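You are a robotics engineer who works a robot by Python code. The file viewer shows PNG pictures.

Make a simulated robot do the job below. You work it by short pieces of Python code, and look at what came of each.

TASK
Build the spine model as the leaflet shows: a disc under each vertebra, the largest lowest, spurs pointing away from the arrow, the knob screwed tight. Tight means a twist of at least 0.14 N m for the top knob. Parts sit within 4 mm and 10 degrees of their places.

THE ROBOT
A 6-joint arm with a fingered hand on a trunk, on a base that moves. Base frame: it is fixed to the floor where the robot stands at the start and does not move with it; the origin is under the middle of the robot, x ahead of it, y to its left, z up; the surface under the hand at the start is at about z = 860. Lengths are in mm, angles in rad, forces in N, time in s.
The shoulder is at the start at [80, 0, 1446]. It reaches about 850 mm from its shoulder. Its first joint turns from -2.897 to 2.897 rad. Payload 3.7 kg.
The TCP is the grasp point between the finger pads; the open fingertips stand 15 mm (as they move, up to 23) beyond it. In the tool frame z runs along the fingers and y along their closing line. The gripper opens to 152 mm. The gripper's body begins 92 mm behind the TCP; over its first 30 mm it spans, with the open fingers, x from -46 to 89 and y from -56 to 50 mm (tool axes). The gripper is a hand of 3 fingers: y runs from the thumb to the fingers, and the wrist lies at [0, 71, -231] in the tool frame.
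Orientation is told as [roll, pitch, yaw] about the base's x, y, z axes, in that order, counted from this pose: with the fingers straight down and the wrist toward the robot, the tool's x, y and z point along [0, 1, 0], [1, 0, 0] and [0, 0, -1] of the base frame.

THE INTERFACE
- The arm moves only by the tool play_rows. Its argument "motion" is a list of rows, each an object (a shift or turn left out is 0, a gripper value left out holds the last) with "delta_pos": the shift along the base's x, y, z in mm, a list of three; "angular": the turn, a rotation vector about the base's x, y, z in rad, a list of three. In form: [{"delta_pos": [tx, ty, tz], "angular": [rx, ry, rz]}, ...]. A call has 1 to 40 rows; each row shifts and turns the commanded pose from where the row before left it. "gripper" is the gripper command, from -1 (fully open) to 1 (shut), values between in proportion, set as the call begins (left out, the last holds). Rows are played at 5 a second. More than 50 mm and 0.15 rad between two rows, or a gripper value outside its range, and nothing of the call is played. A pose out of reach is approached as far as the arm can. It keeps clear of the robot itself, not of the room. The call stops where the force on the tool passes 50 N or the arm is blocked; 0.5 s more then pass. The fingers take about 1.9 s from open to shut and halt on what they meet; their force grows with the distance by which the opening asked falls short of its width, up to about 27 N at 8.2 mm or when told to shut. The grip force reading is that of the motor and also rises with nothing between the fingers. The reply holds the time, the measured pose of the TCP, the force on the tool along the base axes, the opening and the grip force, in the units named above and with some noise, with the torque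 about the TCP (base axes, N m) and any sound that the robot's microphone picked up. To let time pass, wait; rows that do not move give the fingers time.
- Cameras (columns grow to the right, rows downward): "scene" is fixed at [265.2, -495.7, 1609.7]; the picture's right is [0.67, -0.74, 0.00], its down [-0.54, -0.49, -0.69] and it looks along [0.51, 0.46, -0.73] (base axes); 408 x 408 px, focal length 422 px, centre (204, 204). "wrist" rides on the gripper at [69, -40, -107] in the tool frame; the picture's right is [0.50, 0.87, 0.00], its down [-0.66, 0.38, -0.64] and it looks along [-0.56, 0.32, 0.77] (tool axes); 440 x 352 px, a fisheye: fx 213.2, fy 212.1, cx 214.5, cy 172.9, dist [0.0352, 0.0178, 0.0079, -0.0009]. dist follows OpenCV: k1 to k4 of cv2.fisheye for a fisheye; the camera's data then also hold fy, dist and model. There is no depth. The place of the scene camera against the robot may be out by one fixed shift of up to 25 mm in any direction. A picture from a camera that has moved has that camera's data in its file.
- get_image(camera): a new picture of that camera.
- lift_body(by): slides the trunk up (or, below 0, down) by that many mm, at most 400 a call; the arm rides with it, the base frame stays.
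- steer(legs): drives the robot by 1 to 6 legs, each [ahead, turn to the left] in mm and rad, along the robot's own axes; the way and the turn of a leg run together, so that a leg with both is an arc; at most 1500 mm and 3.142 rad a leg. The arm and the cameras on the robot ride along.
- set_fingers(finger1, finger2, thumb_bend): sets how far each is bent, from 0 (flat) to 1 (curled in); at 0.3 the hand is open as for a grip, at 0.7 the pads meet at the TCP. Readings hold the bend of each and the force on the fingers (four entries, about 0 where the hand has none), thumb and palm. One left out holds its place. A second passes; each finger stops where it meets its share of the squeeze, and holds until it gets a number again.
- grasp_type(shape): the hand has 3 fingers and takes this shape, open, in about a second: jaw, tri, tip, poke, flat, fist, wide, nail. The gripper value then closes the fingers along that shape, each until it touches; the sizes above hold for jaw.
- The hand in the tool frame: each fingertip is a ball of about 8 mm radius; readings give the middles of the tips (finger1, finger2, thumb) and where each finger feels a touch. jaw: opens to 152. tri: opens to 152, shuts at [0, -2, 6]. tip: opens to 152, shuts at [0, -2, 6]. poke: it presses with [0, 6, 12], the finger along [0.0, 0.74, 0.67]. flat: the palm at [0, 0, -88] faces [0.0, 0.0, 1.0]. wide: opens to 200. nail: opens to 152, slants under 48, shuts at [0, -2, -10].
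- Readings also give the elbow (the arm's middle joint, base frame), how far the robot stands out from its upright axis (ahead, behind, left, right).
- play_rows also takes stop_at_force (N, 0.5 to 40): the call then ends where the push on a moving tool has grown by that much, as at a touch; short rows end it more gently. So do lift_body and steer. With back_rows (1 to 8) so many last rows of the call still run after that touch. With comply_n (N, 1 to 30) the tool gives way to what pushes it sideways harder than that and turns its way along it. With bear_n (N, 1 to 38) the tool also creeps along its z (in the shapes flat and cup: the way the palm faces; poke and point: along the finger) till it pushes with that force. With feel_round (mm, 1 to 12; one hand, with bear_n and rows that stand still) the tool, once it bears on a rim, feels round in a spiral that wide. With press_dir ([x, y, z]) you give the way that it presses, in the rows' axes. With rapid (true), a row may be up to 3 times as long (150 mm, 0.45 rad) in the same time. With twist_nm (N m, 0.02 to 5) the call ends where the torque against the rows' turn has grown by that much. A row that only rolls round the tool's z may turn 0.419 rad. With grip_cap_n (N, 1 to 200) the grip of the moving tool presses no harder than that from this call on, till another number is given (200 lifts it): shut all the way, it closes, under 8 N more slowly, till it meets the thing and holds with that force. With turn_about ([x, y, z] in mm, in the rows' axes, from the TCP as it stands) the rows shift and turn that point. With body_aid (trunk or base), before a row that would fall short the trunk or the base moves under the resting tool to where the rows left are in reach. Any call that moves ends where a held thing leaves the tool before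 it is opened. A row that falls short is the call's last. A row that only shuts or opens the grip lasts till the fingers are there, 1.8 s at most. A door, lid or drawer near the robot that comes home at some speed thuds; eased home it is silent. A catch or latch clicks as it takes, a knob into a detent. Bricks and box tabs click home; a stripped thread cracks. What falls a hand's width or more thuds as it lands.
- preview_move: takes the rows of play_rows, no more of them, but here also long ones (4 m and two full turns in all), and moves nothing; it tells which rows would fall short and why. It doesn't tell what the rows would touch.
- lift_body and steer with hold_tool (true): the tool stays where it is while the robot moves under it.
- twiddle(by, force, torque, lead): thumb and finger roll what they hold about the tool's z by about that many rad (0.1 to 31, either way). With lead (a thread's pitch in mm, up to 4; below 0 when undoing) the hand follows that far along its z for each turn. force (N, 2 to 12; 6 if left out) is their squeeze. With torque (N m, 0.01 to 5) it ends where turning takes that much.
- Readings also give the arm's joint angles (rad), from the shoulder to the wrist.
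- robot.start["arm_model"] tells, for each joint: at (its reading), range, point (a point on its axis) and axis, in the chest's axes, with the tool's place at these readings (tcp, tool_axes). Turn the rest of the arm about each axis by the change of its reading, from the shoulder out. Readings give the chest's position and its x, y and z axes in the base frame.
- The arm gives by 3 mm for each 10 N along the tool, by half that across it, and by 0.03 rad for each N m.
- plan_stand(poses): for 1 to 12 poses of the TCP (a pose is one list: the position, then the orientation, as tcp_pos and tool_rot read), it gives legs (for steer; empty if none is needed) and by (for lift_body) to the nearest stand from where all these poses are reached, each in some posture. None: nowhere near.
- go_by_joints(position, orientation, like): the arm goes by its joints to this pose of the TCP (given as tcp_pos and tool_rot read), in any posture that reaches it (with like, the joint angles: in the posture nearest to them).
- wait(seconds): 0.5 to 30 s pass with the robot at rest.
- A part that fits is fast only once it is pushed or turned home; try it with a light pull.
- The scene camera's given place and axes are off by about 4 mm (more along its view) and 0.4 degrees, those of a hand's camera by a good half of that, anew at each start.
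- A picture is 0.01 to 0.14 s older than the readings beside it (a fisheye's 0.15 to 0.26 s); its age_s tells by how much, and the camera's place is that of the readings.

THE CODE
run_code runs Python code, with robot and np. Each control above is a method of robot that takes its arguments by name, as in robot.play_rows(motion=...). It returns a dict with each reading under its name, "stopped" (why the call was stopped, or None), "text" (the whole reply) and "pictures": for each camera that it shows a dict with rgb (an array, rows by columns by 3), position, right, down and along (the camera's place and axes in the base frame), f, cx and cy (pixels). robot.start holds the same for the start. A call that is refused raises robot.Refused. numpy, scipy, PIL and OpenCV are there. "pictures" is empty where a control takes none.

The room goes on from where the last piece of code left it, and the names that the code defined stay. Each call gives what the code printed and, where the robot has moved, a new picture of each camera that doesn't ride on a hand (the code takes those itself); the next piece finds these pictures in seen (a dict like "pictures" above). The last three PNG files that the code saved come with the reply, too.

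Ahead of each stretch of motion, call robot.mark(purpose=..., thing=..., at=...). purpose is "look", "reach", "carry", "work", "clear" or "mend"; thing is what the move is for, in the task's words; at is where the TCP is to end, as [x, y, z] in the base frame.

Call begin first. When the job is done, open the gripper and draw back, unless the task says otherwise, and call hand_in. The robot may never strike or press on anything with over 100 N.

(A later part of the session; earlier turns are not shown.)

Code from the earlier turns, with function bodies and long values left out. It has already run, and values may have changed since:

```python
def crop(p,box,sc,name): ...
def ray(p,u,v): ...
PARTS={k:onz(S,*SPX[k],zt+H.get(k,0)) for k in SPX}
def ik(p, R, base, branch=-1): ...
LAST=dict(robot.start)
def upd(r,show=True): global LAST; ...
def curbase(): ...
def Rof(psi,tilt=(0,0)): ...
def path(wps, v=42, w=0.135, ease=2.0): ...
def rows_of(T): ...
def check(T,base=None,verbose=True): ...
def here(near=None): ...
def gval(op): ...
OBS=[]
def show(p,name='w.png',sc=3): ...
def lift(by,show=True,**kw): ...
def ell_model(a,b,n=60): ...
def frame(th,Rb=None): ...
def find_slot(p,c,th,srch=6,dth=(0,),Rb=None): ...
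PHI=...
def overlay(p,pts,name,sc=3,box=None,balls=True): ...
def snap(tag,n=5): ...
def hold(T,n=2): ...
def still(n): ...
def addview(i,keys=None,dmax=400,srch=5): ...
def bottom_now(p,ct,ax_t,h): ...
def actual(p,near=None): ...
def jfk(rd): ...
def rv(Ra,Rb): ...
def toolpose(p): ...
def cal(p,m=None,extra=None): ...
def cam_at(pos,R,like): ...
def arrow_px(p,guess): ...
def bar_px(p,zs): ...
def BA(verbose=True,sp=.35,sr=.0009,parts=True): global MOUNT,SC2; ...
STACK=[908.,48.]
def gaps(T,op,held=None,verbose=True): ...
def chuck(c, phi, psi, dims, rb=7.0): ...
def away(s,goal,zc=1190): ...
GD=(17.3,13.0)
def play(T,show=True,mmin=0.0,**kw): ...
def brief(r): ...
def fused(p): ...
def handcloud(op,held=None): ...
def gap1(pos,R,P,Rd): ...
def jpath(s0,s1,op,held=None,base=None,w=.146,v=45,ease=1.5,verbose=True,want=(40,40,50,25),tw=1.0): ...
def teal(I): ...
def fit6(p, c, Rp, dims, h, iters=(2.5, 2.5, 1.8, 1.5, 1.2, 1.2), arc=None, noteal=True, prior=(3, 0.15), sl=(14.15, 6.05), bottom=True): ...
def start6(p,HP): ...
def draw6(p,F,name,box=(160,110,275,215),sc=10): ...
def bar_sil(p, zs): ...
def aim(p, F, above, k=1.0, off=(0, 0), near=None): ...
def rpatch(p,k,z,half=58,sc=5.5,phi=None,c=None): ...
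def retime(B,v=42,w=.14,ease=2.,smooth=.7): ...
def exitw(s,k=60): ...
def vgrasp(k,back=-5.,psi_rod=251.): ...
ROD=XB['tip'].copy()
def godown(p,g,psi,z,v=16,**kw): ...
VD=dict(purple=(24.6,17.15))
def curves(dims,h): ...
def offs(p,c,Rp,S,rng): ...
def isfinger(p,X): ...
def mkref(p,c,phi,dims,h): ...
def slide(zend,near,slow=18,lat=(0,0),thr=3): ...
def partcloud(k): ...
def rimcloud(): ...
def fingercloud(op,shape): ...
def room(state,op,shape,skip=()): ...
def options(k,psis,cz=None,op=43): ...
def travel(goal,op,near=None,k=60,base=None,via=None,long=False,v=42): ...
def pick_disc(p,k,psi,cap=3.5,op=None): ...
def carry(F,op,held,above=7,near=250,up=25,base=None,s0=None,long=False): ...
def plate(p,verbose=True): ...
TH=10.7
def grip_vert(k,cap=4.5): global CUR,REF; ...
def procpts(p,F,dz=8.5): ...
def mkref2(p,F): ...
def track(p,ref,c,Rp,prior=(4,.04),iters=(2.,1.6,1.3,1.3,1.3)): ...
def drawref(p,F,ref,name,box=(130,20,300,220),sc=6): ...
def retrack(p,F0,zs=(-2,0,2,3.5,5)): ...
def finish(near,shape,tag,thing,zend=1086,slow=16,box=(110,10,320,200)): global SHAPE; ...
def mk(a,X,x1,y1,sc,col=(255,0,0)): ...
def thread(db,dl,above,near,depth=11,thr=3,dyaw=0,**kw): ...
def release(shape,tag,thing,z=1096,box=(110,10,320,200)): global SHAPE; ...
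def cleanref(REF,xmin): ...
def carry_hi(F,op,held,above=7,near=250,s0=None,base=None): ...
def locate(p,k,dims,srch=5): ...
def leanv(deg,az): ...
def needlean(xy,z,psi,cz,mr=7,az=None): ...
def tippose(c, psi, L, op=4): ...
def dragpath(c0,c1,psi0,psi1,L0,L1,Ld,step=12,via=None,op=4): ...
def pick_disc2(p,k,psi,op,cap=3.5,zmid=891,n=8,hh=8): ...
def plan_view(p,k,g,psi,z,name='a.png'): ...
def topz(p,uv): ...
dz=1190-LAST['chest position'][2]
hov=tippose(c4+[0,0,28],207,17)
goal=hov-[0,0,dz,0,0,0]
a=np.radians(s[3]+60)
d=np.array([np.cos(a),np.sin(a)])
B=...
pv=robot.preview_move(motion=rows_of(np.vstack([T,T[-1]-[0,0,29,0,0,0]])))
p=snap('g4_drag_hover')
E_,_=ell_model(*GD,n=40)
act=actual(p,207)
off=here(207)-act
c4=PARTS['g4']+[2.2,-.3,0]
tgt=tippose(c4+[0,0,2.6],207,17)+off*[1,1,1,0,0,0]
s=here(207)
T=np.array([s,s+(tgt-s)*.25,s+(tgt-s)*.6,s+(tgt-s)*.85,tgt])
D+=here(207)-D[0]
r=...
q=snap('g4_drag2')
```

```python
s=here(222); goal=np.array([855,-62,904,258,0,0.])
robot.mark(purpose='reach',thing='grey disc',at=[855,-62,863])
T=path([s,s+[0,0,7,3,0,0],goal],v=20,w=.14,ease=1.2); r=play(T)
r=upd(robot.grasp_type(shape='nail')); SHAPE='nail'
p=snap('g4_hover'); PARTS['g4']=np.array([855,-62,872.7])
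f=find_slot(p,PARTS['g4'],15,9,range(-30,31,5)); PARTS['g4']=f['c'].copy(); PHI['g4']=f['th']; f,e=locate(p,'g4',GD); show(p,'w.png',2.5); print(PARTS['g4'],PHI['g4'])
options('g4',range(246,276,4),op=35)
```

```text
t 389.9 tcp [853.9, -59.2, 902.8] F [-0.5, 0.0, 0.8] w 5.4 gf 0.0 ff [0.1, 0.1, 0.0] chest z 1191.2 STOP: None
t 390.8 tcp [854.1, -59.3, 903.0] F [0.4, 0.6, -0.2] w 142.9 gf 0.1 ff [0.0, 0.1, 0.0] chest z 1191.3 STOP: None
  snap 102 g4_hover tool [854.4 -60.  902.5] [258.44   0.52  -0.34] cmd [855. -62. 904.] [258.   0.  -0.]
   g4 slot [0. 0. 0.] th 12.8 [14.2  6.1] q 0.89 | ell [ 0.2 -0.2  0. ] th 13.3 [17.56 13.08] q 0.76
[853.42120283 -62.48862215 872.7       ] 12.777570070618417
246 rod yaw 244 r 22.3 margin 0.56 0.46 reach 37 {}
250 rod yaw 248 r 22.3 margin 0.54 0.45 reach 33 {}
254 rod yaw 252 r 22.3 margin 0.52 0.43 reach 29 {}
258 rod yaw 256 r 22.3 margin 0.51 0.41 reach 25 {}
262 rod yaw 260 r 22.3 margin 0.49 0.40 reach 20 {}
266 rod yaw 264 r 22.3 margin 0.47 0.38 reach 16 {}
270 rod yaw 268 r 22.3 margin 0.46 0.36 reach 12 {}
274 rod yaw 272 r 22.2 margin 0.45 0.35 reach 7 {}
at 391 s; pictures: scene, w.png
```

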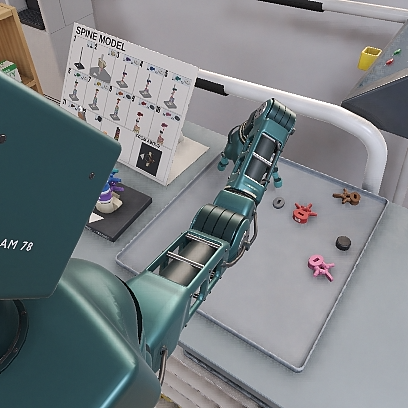

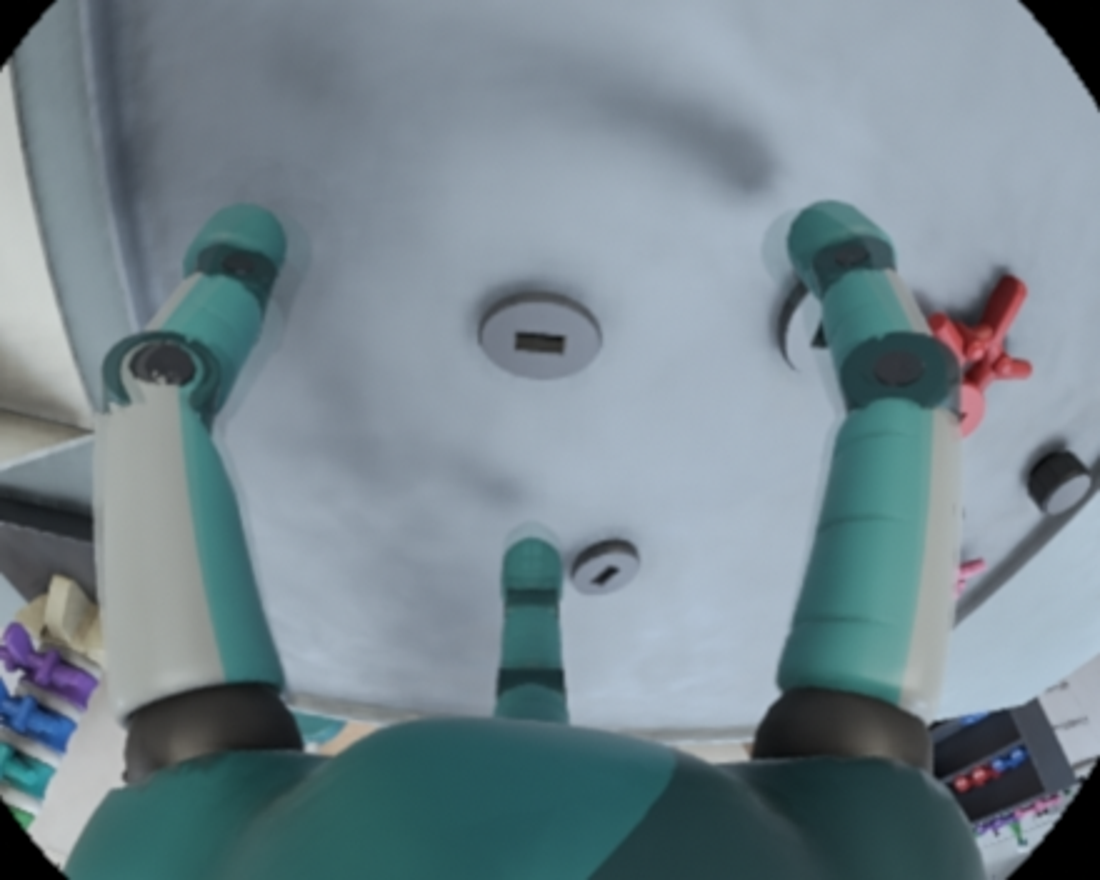

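```python
PHI['g4']=13.0
F0=pick_disc2(p,'g4',258,35,n=10,cap=3.3)
if F0['q']>.6 and np.degrees(np.linalg.norm(F0['ax'][:2]))<3 and 24<LAST['grip_width']<32:
    F0['ax']=np.array([0,0,1.]); dz=1476-LAST['chest position'][2]
    T=carry_hi(F0,29,(19,-2),s0=here(258)+[0,0,dz,0,0,0],base=(*curbase()[:3],1474),near=258); print(T[-1].round(1))
    robot.mark(purpose='carry',thing='grey disc',at=[float(T[-1,0]),float(T[-1,1]),1085])
    r=lift(dz)
    if r['stopped'] is None and r['grip_width']>24:
        T=carry_hi(F0,29,(19,-2),near=258,above=8); r=play(hold(T,3))
        p=snap('g4_over'); c,Rp=start6(p,F0); F=fit6(p,c,Rp,GD,8,prior=(1,.04)); draw6(p,F,'b.png',(140,90,295,225),7)
        bottom_now(p,F['ct'],F['ax'],8); bottom_now(p,F0['ct'],F0['ax'],8); plate(p); bs,u=bar_sil(p,np.arange(1085,1125,10.)); print(bs.round(2),frame(TH).T@u)
```

```text
t 393.4 tcp [854.4, -59.4, 889.0] F [-0.4, -0.4, -0.2] w 41.7 gf 0.2 ff [0.0, 0.1, 0.0] chest z 1191.3 STOP: None
t 394.0 tcp [854.4, -59.4, 889.0] F [0.09, 0.17, -0.2] w 35.3 gf 0.1 ff [0.2, 0.1, 0.0] chest z 1191.3 STOP: None
t 395.1 tcp [856.3, -59.8, 863.8] F [-0.2, -0.1, 0.6] w 35.3 gf 0.1 ff [0.1, 0.0, 0.0] chest z 1191.3 STOP: None
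t 396.1 tcp [854.7, -59.8, 861.6] F [0.57, 0.21, 1.86] w 35.3 gf 0.0 ff [1.1, 0.8, 1.3] chest z 1191.3 STOP: None
   | touch: [[21.4, 13.4, -2.0], [-22.3, 13.5, -2.3], [-0.2, -25.1, -2.0]]
[[21.6, 13.6, -9.3], [-22.0, 13.8, -10.0], [0.4, -25.4, -10.8]]
t 397.3 tcp [854.3, -60.3, 861.2] F [0.15, 0.05, 2.86] w 29.7 gf 3.7 ff [3.2, 3.8, 1.9] chest z 1191.3 STOP: None
   | touch: [[15.7, 10.3, -7.6], [-15.4, 8.5, -7.0], [-1.1, -17.4, -7.2]]
[[20.0, 10.4, -10.9], [-18.4, 11.9, -10.1], [0.3, -21.9, -11.2]]
  snap 103 g4_grip tool [854.8 -61.  862.5] [257.92   0.12   0.03] cmd [855.6 -63.5 863. ] [257.56  -0.36   0.24]
   fit6 ct [ -0.8    1.61 -10.22] lean [0.3 0.3] th 114.6 q 0.74 sd [0.24 0.07 0.3 ] [0.8 0.4 1.3]
rows 10 joint margin 0.163 reach margin 23.7 max step 0.17 q end [-0.77  0.74  0.    1.58  0.26 -1.66  2.84] elbow end [ 446.  -90. 1245.] min elbow z 1245
   gaps: rod 14 stack 97 leaflet 132
[ 595.6  148.5 1166.6  255.8    0.     0. ]
t 401.3 tcp [856.1, -61.0, 1145.7] F [-0.7, 0.9, -0.7] w 29.1 gf 2.8 ff [1.8, 2.0, 1.1] chest z 1476.0 STOP: None
   | touch: [[12.9, 10.2, -9.8], [-14.0, 7.4, -10.0], [-1.5, -15.3, -9.8]]
rows 10 joint margin 0.163 reach margin 24.4 max step 0.17 q end [-0.77  0.73  0.    1.59  0.26 -1.66  2.84] elbow end [ 446.  -89. 1245.] min elbow z 1245
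   gaps: rod 15 stack 98 leaflet 132
t 404.4 tcp [595.8, 151.7, 1164.8] F [0.32, 0.04, -0.17] w 29.2 gf 2.7 ff [1.8, 1.8, 1.1] chest z 1476.0 STOP: None
   | touch: [[13.5, 9.6, -9.9], [-14.4, 6.6, -10.2], [-2.0, -16.0, -9.3]]
  snap 104 g4_over tool [ 595.3  151.5 1165.6] [256.41   0.22  -0.28] cmd [ 595.6  148.5 1167.6] [255.85   0.     0.  ]
   fit6 ct [ -1.2    1.55 -10.03] lean [1.  0.1] th 114.7 q 0.77 sd [0.27 0.07 0.32] [0.9 0.4 1.4]
   underside: back 0.03 left 1.56 above tip 5.7 | bore leans back 1.17 left -0.38 deg
   underside: back 0.24 left 1.41 above tip 5.9 | bore leans back 0.32 left 0.17 deg
   plate back -0.38 left -0.01 turn -0.31 grow -0.39 [24, 12, 28, 26]
[[1085.     -0.01    0.78   22.5 ]
 [1095.     -0.35    1.02   30.22]
 [1105.     -0.25    0.51   43.16]
 [1115.     -0.06    0.41   42.21]] [ 0.11376217 -0.99350801]
at 404 s; pictures: scene, a.png, b.png
```

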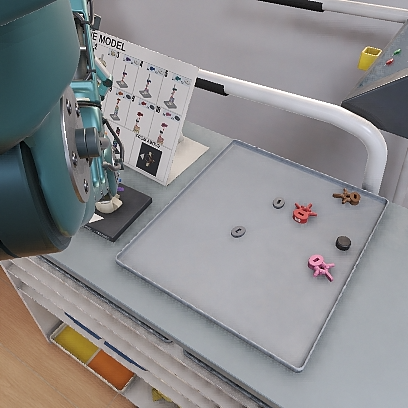

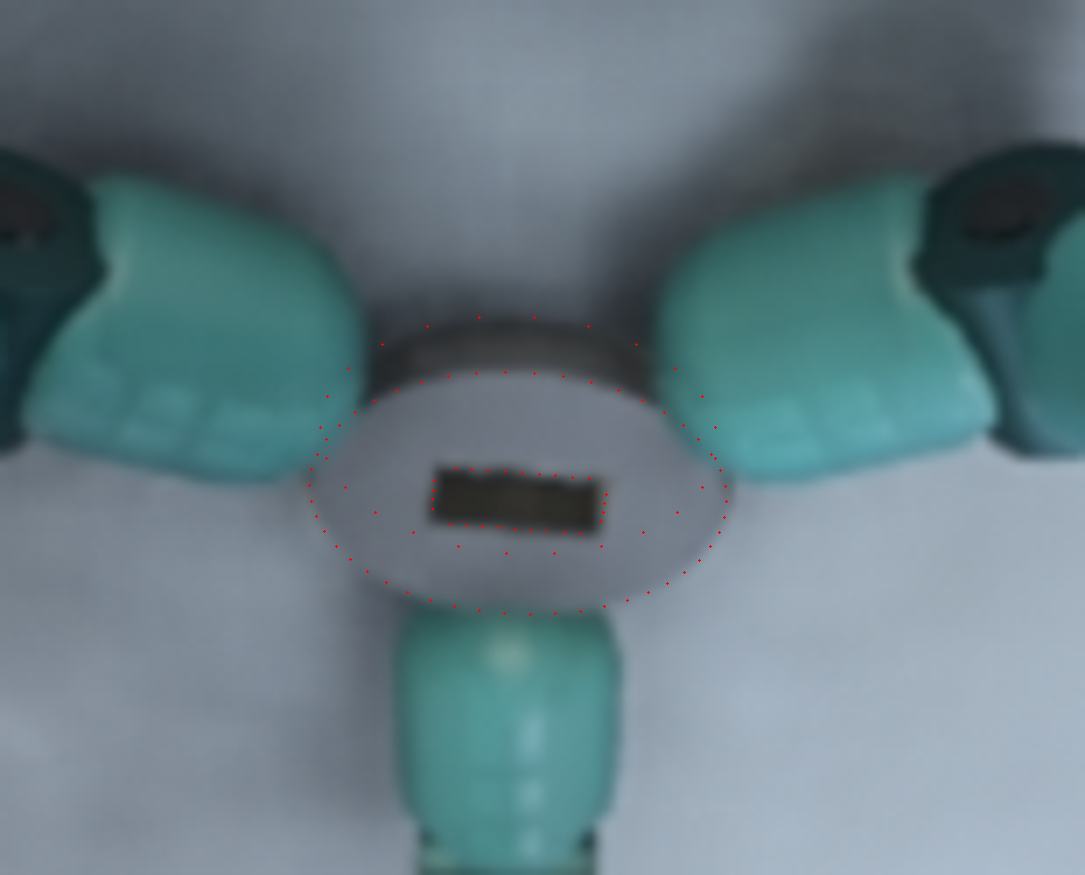

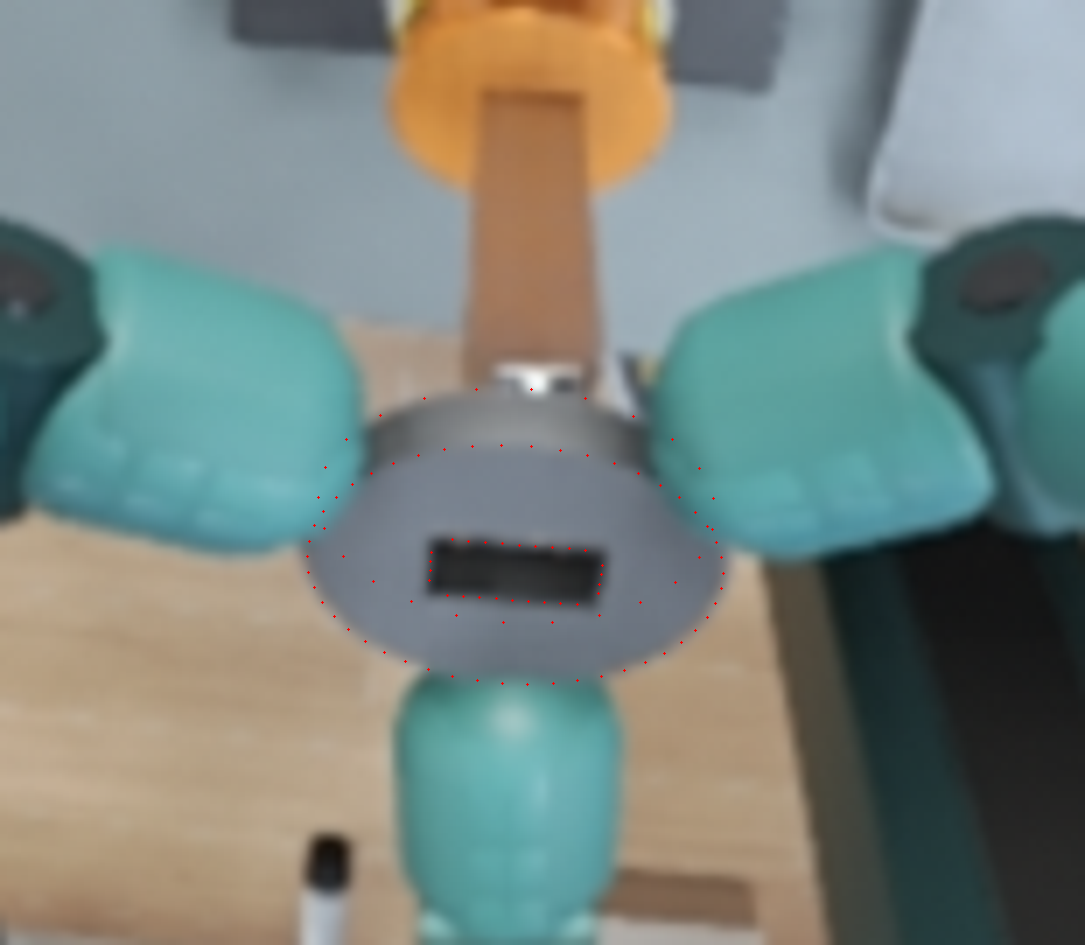

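```python
r=thread(.15,-1.35,5.8,256,dyaw=-.5)
p=snap('g4_in'); c,Rp=start6(p,F); F2=fit6(p,c,Rp,GD,8,prior=(1,.04)); draw6(p,F2,'a.png',(140,90,295,225),7); bottom_now(p,F2['ct'],F2['ax'],8); print(bar_sil(p,np.arange(1085,1115,10.))[0].round(2))
```

```text
t 407.1 tcp [594.8, 150.1, 1147.2] F [0.17, 0.13, -0.39] w 29.3 gf 2.4 ff [1.5, 1.6, 1.1] chest z 1476.0 STOP: None
   | touch: [[12.4, 8.5, -10.7], [-14.0, 7.1, -11.0], [-2.0, -15.8, -9.9]]
  snap 105 g4_in tool [ 595.3  150.9 1147.9] [255.86   0.27  -0.32] cmd [ 596.   147.2 1149.6] [255.35   0.     0.  ]
   fit6 ct [ -1.14   1.52 -10.08] lean [0.4 0.9] th 115.6 q 0.67 sd [0.26 0.07 0.33] [0.9 0.5 1.5]
   underside: back -0.15 left 0.91 above tip -11.8 | bore leans back 0.30 left -0.78 deg
[[1085.     -0.8     0.63   31.57]
 [1095.     -0.78    0.22   34.13]
 [1105.     -0.68    0.52   41.04]]
at 407 s; pictures: scene, a.png
```

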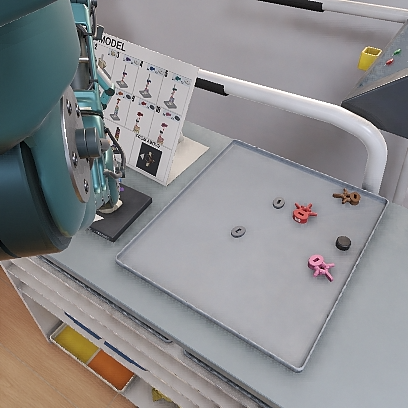

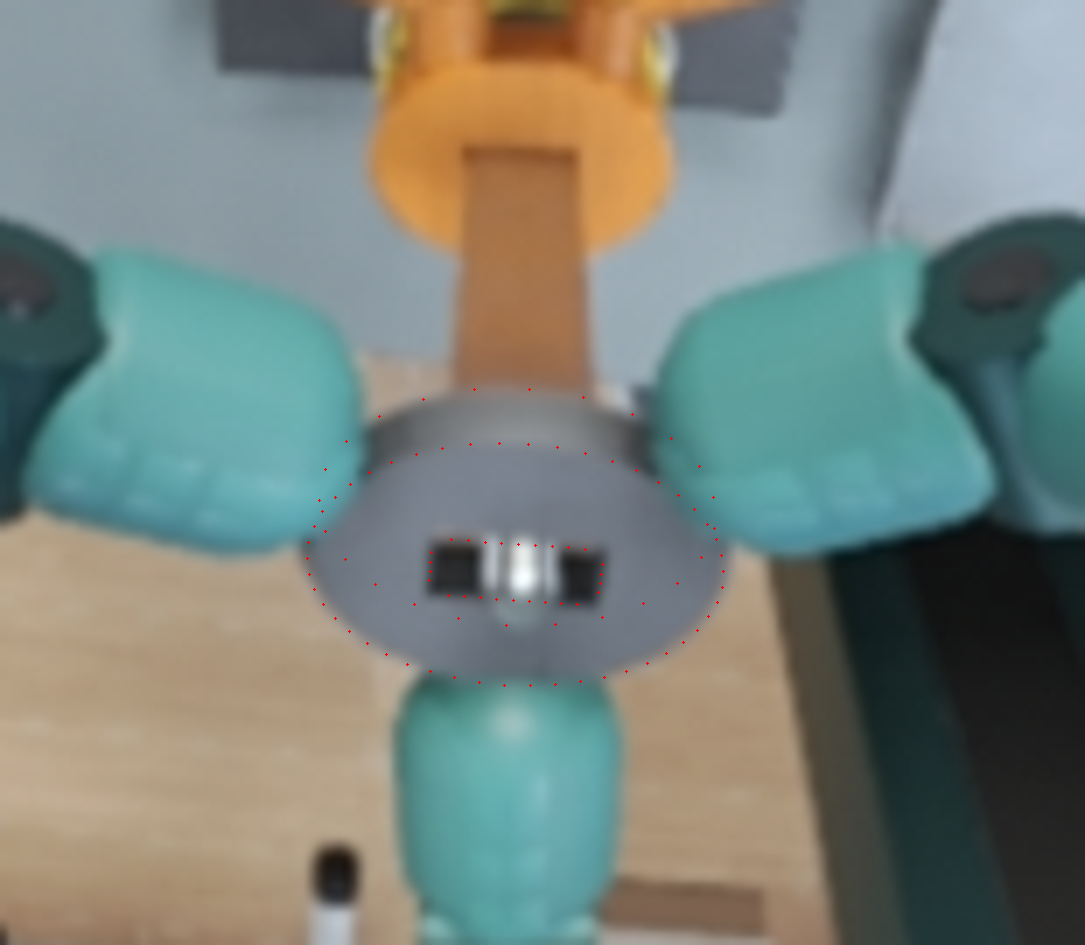

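```python
r=slide(1089,256,slow=16,lat=(.2,-.35))
if r['stopped'] is None:
    p=release('jaw','g4_rel','grey disc',box=(110,20,320,220)); STACK[0]=1085
    PARTS['red']=PARTS['red']+[.3,.7,0]; PHI['red']=3.6; VD['red']=(18,13.5)
    g,psi=vgrasp('red',back=-3.6,psi_rod=251.5)
    for cz in (1340,1320,1300,1280): print(cz,psi,[np.round(ik(np.r_[g,z],Rof(psi),(*curbase()[:3],cz))[1:3],2) for z in (881,918)])
    print(room(np.r_[g,881,psi,0,0],43,'jaw'))
```

```text
t 408.6 tcp [594.9, 149.7, 1130.9] F [0.1, 0.4, -0.1] w 29.4 gf 3.2 ff [1.4, 1.8, 1.0] chest z 1476.0 STOP: None
   | touch: [[13.7, 8.4, -10.8], [-13.9, 7.2, -10.6], [-2.1, -14.4, -9.7]]
t 410.1 tcp [595.3, 150.0, 1087.3] F [0.4, -0.1, 0.1] w 29.7 gf 3.1 ff [1.3, 1.7, 1.1] chest z 1476.0 STOP: None
   | touch: [[12.9, 9.1, -10.9], [-13.6, 6.8, -10.1], [-2.5, -15.2, -9.8]]
t 411.0 tcp [595.3, 150.0, 1087.6] F [-0.3, -0.6, 0.3] w 145.2 gf 0.0 ff [0.0, 0.0, 0.0] chest z 1476.0 STOP: None
heard None
  snap 106 g4_rel tool [ 595.6  150.5 1087.1] [255.89   0.29  -0.23] cmd [ 596.3  146.9 1089. ] [255.35   0.     0.  ]
1340 244.4 [array([0.35, 1.56]), array([ 0.64, 14.53])]
1320 244.4 [array([0.54, 8.82]), array([ 0.63, 20.68])]
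1300 244.4 [array([ 0.66, 15.49]), array([ 0.57, 26.22])]
1280 244.4 [array([ 0.62, 21.55]), array([ 0.52, 31.11])]
{'red': 0.1, 'g3': 13.1}
at 411 s; pictures: scene, b.png
```

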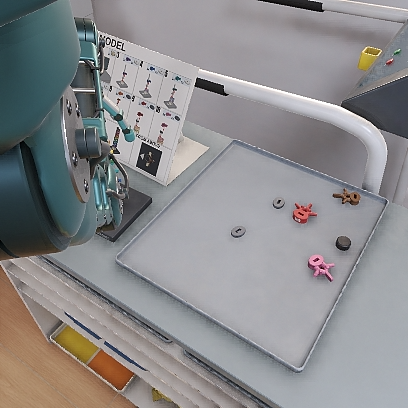

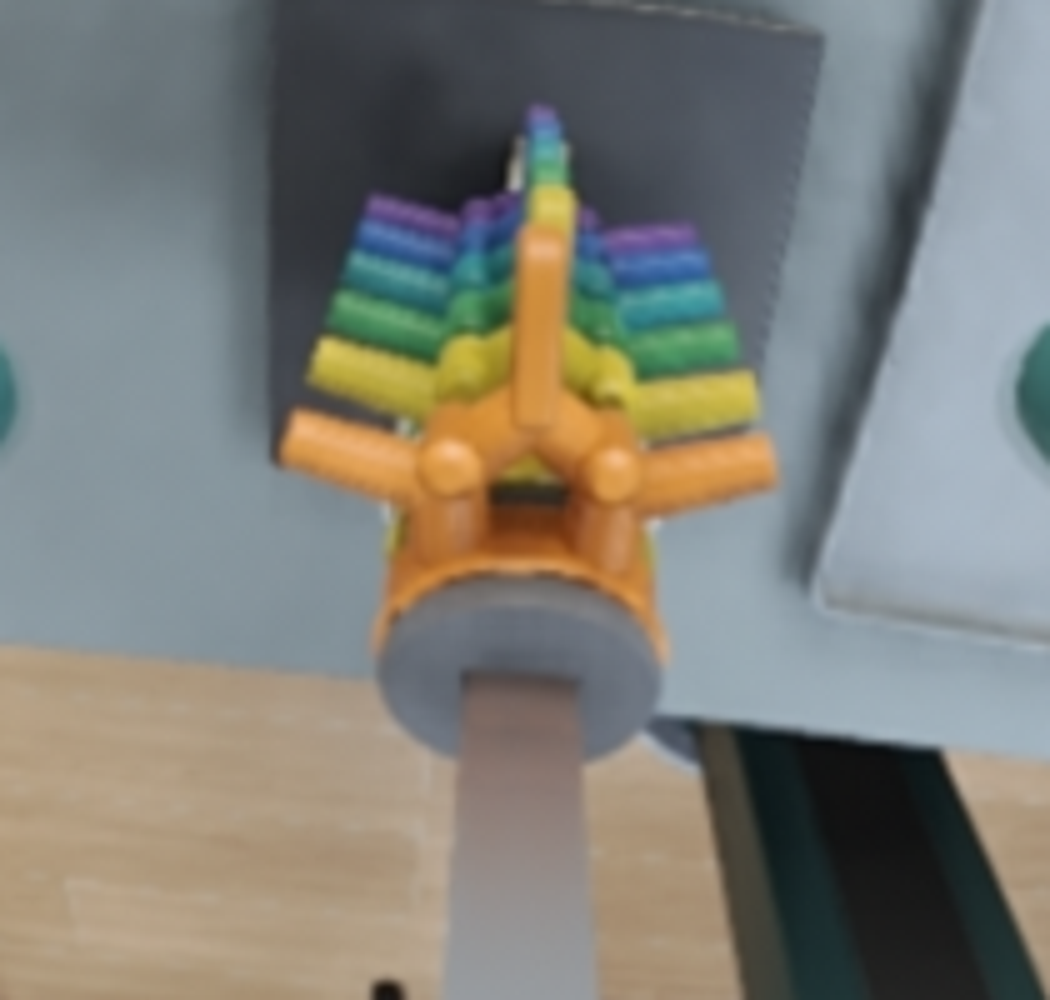

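```python
print(topz(p,(110+520/5-.5,20+676/5-.5)))
def exitup(s,k=60,h=(14,30,36)):
    a=np.radians(s[3]+k); d=np.array([np.cos(a),np.sin(a)])
    return np.vstack([s,[*(s[:2]+d*14),s[2]+h[0],*s[3:]],[*(s[:2]+d*50),s[2]+h[1],*s[3:]],[*(s[:2]+d*100),s[2]+h[2],s[3],0,0]])
dz=1310-LAST['chest position'][2]; goal=np.array([*(g+[0,-2]),918-dz,psi,0,0]); s=here(255)
T=retime(np.vstack([exitup(s),goal]),w=.14,v=45,smooth=.6); check(T); gaps(T[:7],145); gaps(T[3:],60)
pv=robot.preview_move(motion=rows_of(np.vstack([T,T[-1]-[0,0,38,0,0,0]]))); print(pv['text']); assert 'every row' in pv['text']
robot.mark(purpose='reach',thing='red vertebra',at=[*g.round(1),881])
r=play(T[:4]); r=play(T[3:],gripper=gval(43.5),grip_cap_n=200)
r=lift(dz); upd(robot.wait(seconds=.5)); print(LAST['fingertips'])
p=snap('red_hover'); f,e=locate(p,'red',VD['red']); show(p,'w.png',2.5)
PARTS['red']=f['c'].copy(); PHI['red']=(f['th']*2+e['th'])/3
g,psi=vgrasp('red',back=-3.6,psi_rod=251.5); plan_view(p,'red',g,psi,881.7); addview(len(OBS)-1)
```

```text
[ 596.8688913   149.96566336 1084.38206198]
rows 13 joint margin 0.215 reach margin 23.6 max step 0.16 q end [ 0.11  0.94  0.    0.8   0.62 -1.41  2.05] elbow end [ 586. -281. 1304.] min elbow z 1217
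   gaps: rod 15 stack 8 leaflet 123
   gaps: rod 50 stack 23 leaflet 153
every row is in reach
fingertips at the last pose, as now bent (base frame): [[927.0, -276.0, 1038.0], [797.0, -215.0, 1037.0], [915.0, -132.0, 1037.0]]
t 412.3 tcp [650.5, 94.2, 1119.3] F [0.3, -1.3, 0.0] w 151.1 gf 0.3 ff [0.0, 0.1, 0.0] chest z 1475.1 STOP: None
t 414.8 tcp [879.1, -207.9, 1082.7] F [0.4, -0.4, 0.9] w 40.1 gf 0.0 ff [0.0, 0.0, 0.0] chest z 1475.1 STOP: None
t 417.6 tcp [880.1, -206.5, 917.7] F [0.2, -0.1, 1.0] w 43.1 gf 0.1 ff [0.0, 0.0, 0.0] chest z 1310.7 STOP: None
t 418.1 tcp [879.6, -207.6, 917.6] F [0.13, -0.43, 0.09] w 43.1 gf 0.1 ff [0.1, 0.0, 0.1] chest z 1310.8 STOP: None
[[25.6, 15.1, 5.9], [-26.5, 14.6, 6.5], [-0.3, -29.4, 5.9]]
  snap 107 red_hover tool [ 879.7 -206.7  917. ] [244.64   0.15  -0.55] cmd [ 879.8 -210.2  918. ] [244.4   0.    0. ]
   red slot [-0.3  0.   0. ] th 2.7 [14.   6.3] q 0.96 | ell [-0.1 -0.1  0. ] th 3.2 [18.21 13.11] q 0.80
    107 red [-0. -0.  0.] 2.7 [14.   6.3] 0.96 159
    107 pink [-0.1  0.8  0. ] -105.5 [13.9  5.5] 0.86 239
    107 g1 [-0.2  0.5  0. ] 75.9 [13.2  5.7] 0.76 263
    107 g3 [-0.2  0.8  0. ] 104.6 [14.2  6.1] 0.95 174
at 418 s; pictures: scene, w.png, a.png
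```

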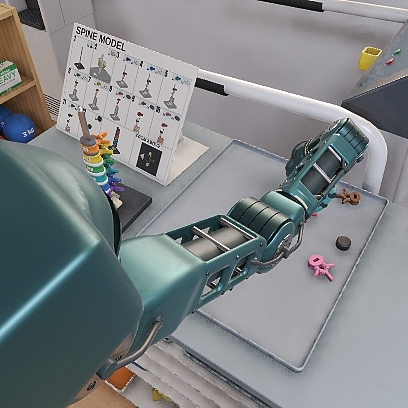

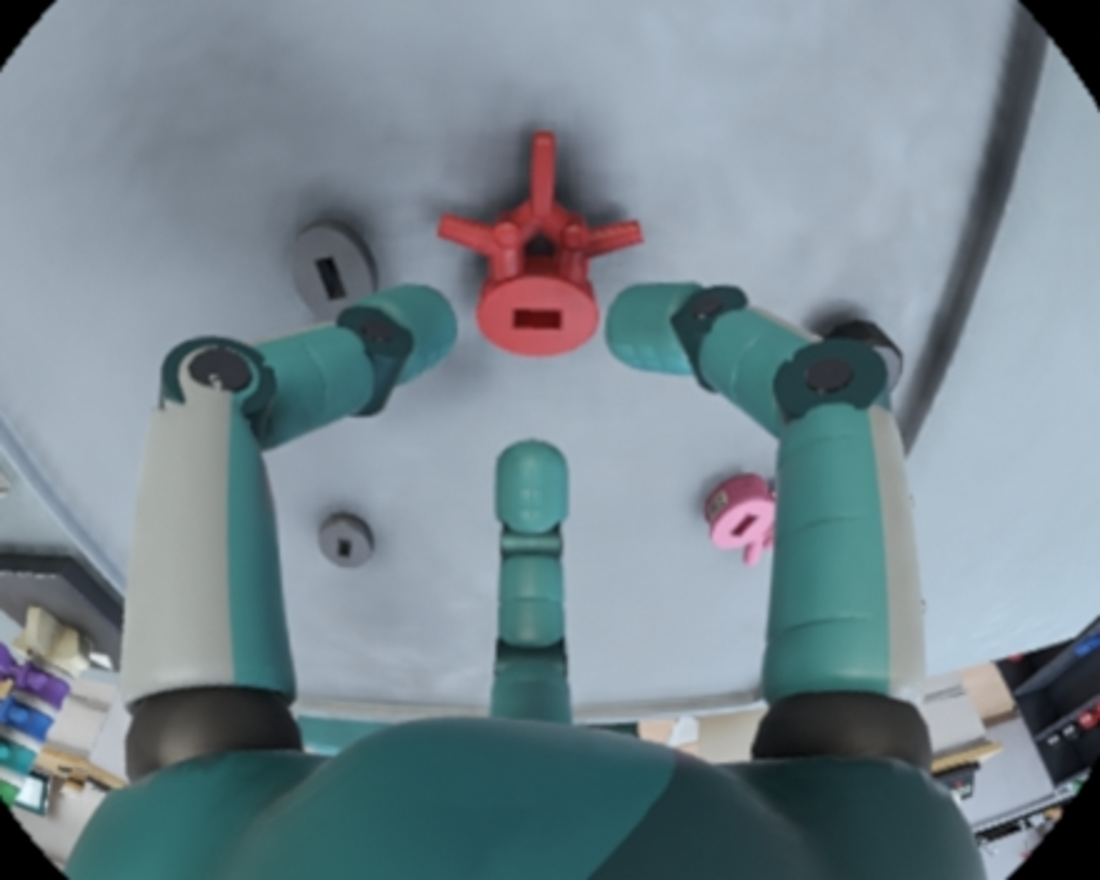

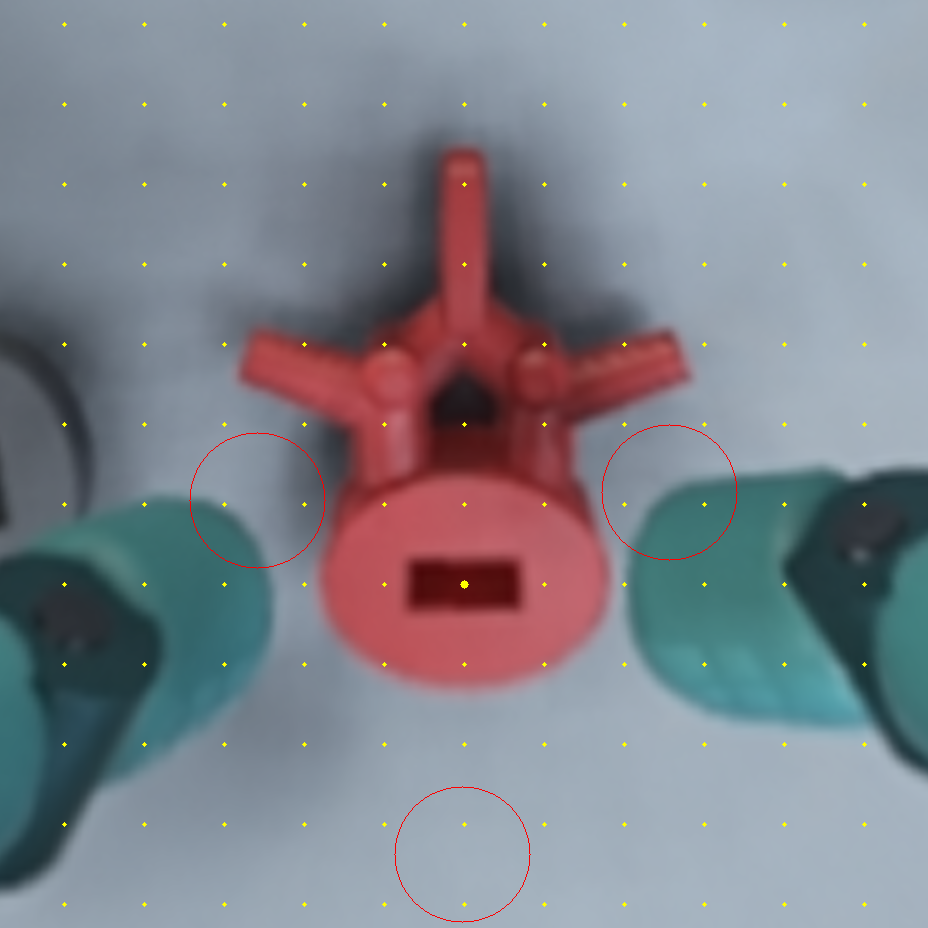

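```python
VD['red']=(18.1,13.3); PHI['red']=3.0
g,psi=vgrasp('red',back=-3.0,psi_rod=251.5); near=here(psi)[3]; tgt=here(near)+(np.array([*g,881,psi,0,0])-actual(p,near))*[1,1,1,1,.7,.7]
mid=tgt.copy(); mid[2]=tgt[2]+20; r=play(path([here(near),mid,tgt],v=16,w=.1,ease=1.5),stop_at_force=3)
if r['stopped'] is None:
    q,F0=grip_vert('red',cap=3.3); REF=mkref2(q,F0); cleanref(REF,VD['red'][1]+7); drawref(q,F0,REF,'a.png')
    if 22<LAST['grip_width']<36 and abs(F0['th']-119)<3:
        G=dict(F0); G['ct']=np.r_[F0['ct'][:2],3.]; G['ax']=np.array([0,0,1.]); dz=1476-LAST['chest position'][2]
        robot.mark(purpose='carry',thing='red vertebra',at=[593,148,1101])
        r=lift(dz)
        T=carry(G,30,(25,22),above=6,near=250,up=6); print(T[-1].round(1))
        r=play(hold(T,3))
        p=snap('red_over'); F=retrack(p,F0); drawref(p,F,REF,'b.png'); bottom_now(p,F['ct'],F['ax'],F['h']); bottom_now(p,F0['ct'],F0['ax'],F['h']); plate(p)
```

```text
t 420.1 tcp [881.1, -208.0, 880.9] F [-0.2, -0.6, 0.3] w 43.1 gf 0.1 ff [0.0, 0.0, 0.0] chest z 1310.8 STOP: None
t 421.8 tcp [881.0, -208.1, 880.9] F [0.28, -0.17, 0.57] w 29.7 gf 2.9 ff [2.7, 2.4, 2.4] chest z 1310.8 STOP: None
   | touch: [[15.6, 10.1, 5.5], [-9.7, 6.5, 6.4], [-1.1, -16.7, 6.1]]
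[[20.8, 11.8, 5.5], [-16.2, 8.6, 6.0], [-0.2, -23.4, 5.7]]
  snap 108 red_grip tool [ 880.5 -208.3  880.9] [244.17  -0.24  -0.07] cmd [ 880.3 -211.7  882. ] [243.56  -0.1    0.38]
   moved [-0.9 -1.   0. ] 2.1 [13.84  6.14]
   in hand [ 1.85 -0.15 -0.82] 120.9
   ref {'slot': 26, 'top': 57, 'bot': 63}
t 424.3 tcp [879.8, -208.3, 1044.2] F [0.2, -0.9, -0.8] w 30.2 gf 3.7 ff [2.7, 2.7, 2.2] chest z 1475.4 STOP: None
   | touch: [[15.8, 10.0, 6.8], [-10.8, 7.7, 6.0], [-0.8, -17.3, 5.8]]
rows 14 joint margin 0.059 reach margin 10.6 max step 0.21 q end [-0.78  0.76  0.    1.63  0.19 -1.71  2.94] elbow end [ 445.  -82. 1252.] min elbow z 1218
   gaps: rod 11 stack 63 leaflet 160
    [41.379  0.01 ] max tilt 0
[ 592.7  147.6 1188.1  249.5    0.     0. ]
t 428.2 tcp [593.0, 150.3, 1187.0] F [-0.23, 0.17, -0.08] w 30.2 gf 4.2 ff [2.5, 2.5, 2.3] chest z 1475.1 STOP: None
   | touch: [[15.2, 10.0, 5.8], [-9.6, 7.3, 6.4], [-0.7, -17.1, 5.8]]
  snap 109 red_over tool [ 592.7  151.3 1187.9] [250.04   0.26  -0.14] cmd [ 592.7  147.6 1188.1] [249.52   0.     0.  ]
   start z 0 off 0.49
   track ct [ 2.11 -0.42 -1.01] lean [-0.7  0.5] th 121.0 {'slot': (26, 0.89), 'top': (57, 0.78), 'bot': (63, 0.66)}
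   underside: back 0.92 left 2.19 above tip 9.8 | bore leans back -0.64 left 0.19 deg
   underside: back 0.79 left 2.18 above tip 9.6 | bore leans back 0.14 left 0.48 deg
   plate back -0.40 left 0.57 turn -0.24 grow -0.20 [9, 14, 21, 26]
at 428 s; pictures: scene, a.png, b.png
```

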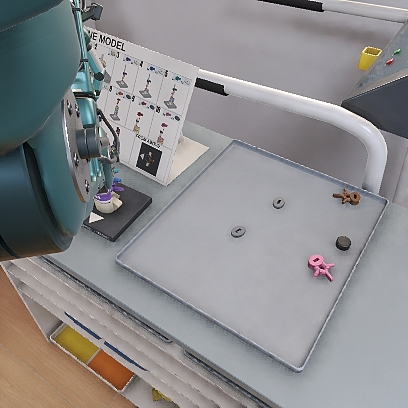

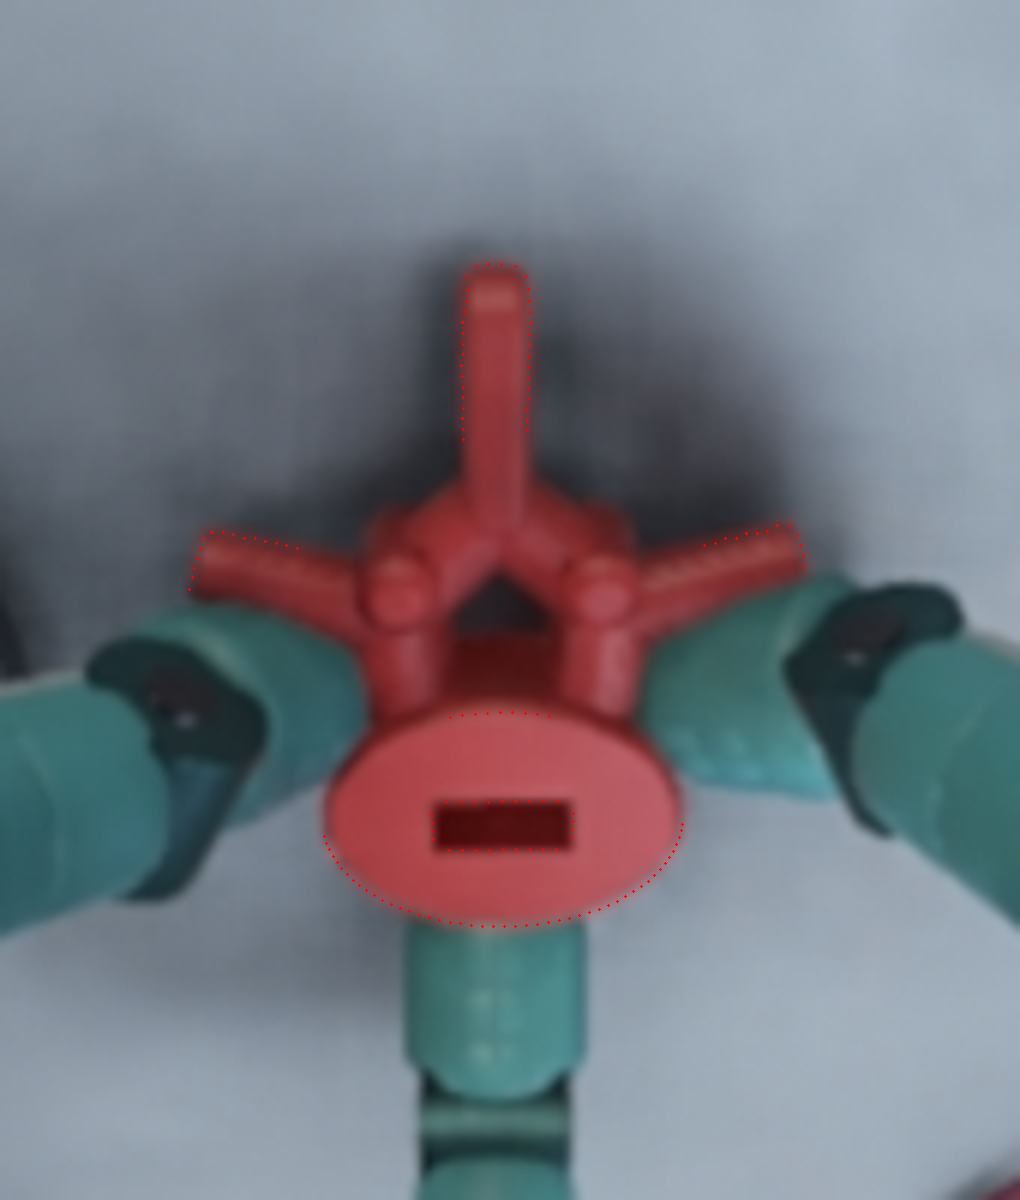

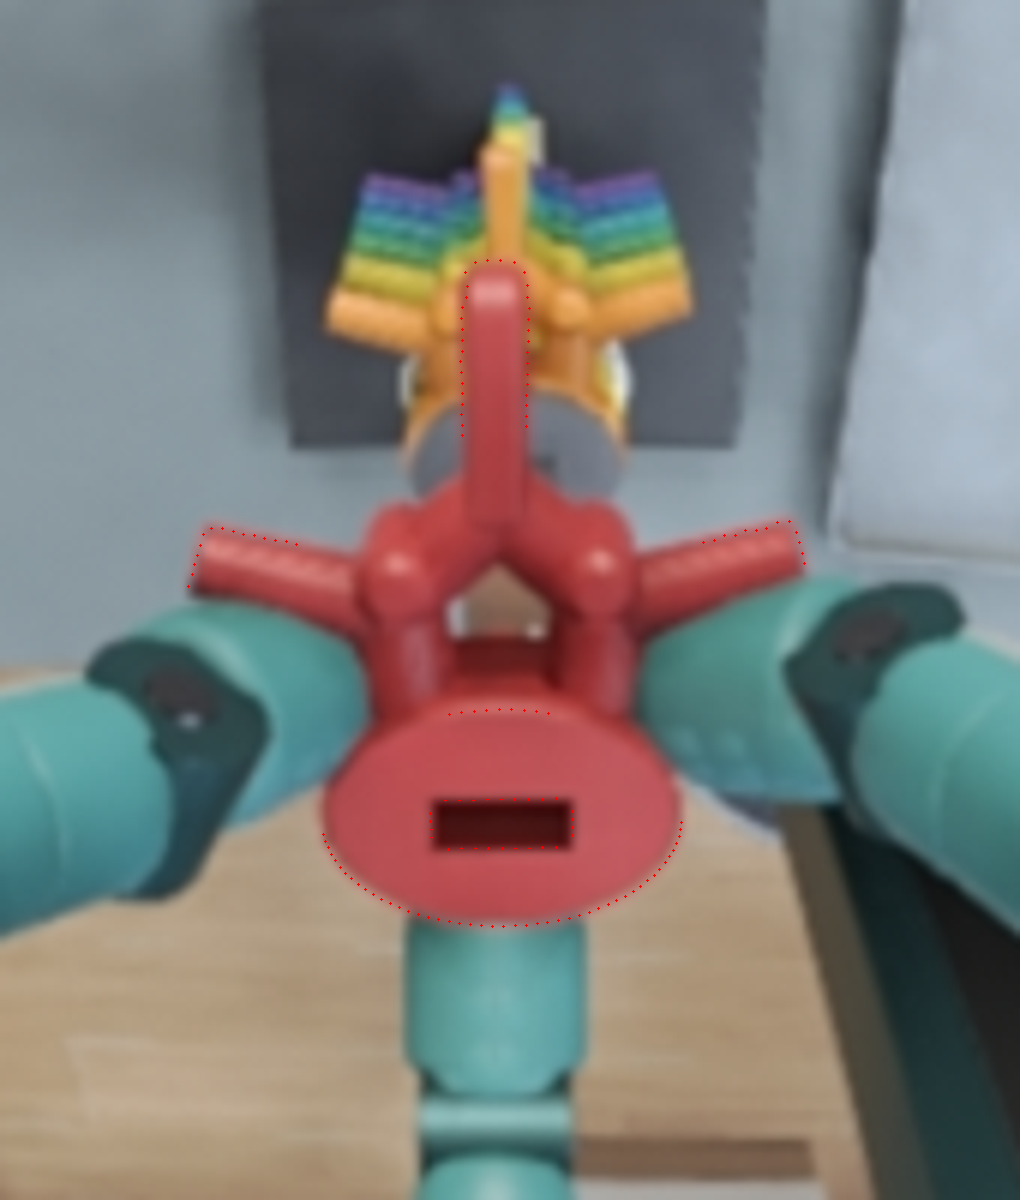

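```python
r=thread(-.1,-1.65,9.7,250,dyaw=-.2)
p=snap('red_in'); F2=retrack(p,F); drawref(p,F2,REF,'b.png'); bottom_now(p,F2['ct'],F2['ax'],F2['h']); plate(p)
```

```text
t 430.9 tcp [592.2, 150.2, 1164.6] F [-0.33, 0.11, -0.47] w 29.9 gf 3.6 ff [2.5, 2.4, 2.3] chest z 1475.1 STOP: None
   | touch: [[14.8, 10.4, 5.4], [-9.5, 6.6, 6.2], [-0.9, -17.4, 5.9]]
  snap 110 red_in tool [ 592.3  149.8 1165.5] [249.47   0.27  -0.18] cmd [ 592.9  146.  1166.2] [249.32   0.     0.  ]
   start z -2 off 0.56
   track ct [ 2.15 -0.54 -1.16] lean [-0.9  1.1] th 121.3 {'slot': (26, 0.88), 'top': (57, 0.75), 'bot': (63, 0.69)}
   underside: back 0.13 left 0.74 above tip -12.5 | bore leans back -1.11 left -0.29 deg
   plate back -0.55 left 0.27 turn -0.23 grow -0.22 [26, 13, 22, 28]
at 431 s; pictures: scene, b.png
```

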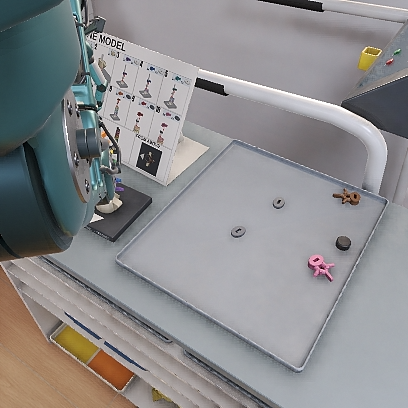

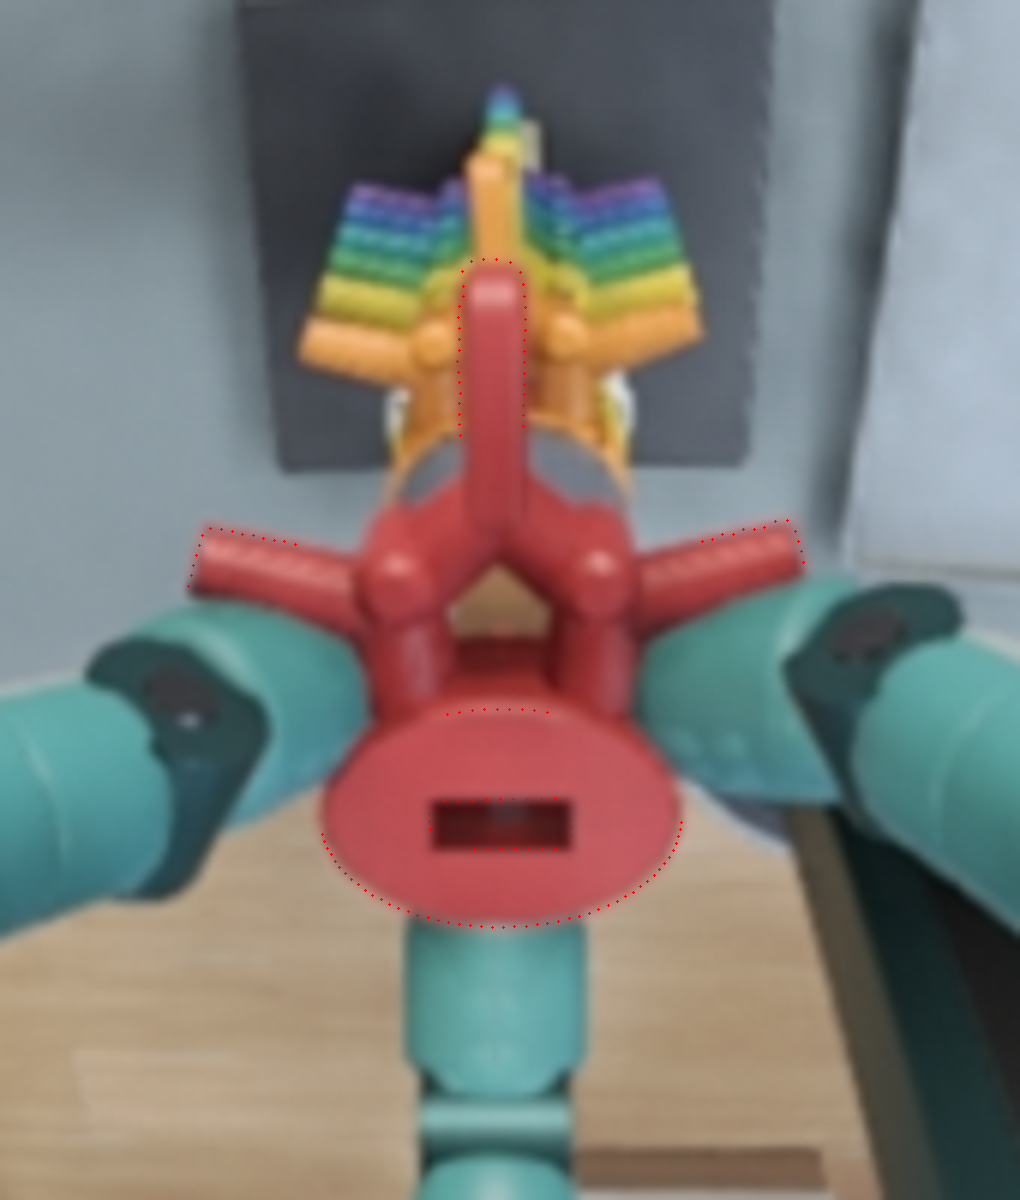

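```python
r=slide(1102.5,250,slow=16,lat=(.15,-.45))
if r['stopped'] is None:
    p=release('nail','red_rel','red vertebra',z=1135,box=(110,20,320,220)); STACK[0]=1103
    options('g1',range(226,266,6),op=35)
    g,psi=vgrasp('pink',back=-3,psi_rod=251.5); print('pink',psi,[[np.round(ik(np.r_[g,z],Rof(psi),(*curbase()[:3],cz))[1:3],2) for z in (880.5,917)] for cz in (1476,1440)],room(np.r_[g,880.5,psi,0,0],41,'jaw'))
```

```text
t 432.4 tcp [592.3, 149.3, 1149.1] F [-1.4, -0.4, 0.5] w 30.1 gf 3.1 ff [2.8, 2.7, 2.1] chest z 1475.1 STOP: None
   | touch: [[14.8, 9.8, 5.8], [-9.4, 7.1, 6.1], [-0.1, -17.3, 6.6]]
t 434.1 tcp [593.5, 148.5, 1100.4] F [-1.5, -0.1, -0.6] w 30.0 gf 3.1 ff [2.4, 2.8, 2.3] chest z 1475.1 STOP: None
   | touch: [[15.0, 10.1, 5.5], [-10.1, 6.9, 6.0], [0.1, -17.7, 6.0]]
t 435.0 tcp [593.8, 148.6, 1100.0] F [0.4, -0.3, -0.7] w 139.7 gf 0.0 ff [0.0, 0.0, 0.0] chest z 1474.3 STOP: None
heard None
  snap 111 red_rel tool [ 593.7  148.8 1100.5] [249.53   0.28  -0.17] cmd [ 593.1  145.6 1102.5] [249.32   0.     0.  ]
226 rod yaw 338 r 22.2 margin 0.63 0.52 reach 35 {}
232 rod yaw 344 r 22.2 margin 0.78 0.65 reach 32 {}
238 rod yaw 350 r 22.3 margin 0.82 0.78 reach 28 {}
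244 rod yaw 356 r 22.3 margin 0.77 0.88 reach 24 {}
250 rod yaw 182 r 22.3 margin 0.71 0.83 reach 19 {}
256 rod yaw 188 r 22.3 margin 0.63 0.78 reach 14 {}
262 rod yaw 194 r 22.3 margin 0.52 0.73 reach 8 {}
pink 132.8 [[array([ 0.73, 20.5 ]), array([ 0.89, 42.49])], [array([ 0.89, 42.19]), array([ 0.76, 62.64])]] {'pink': -0.6}
at 435 s; pictures: scene, b.png
```

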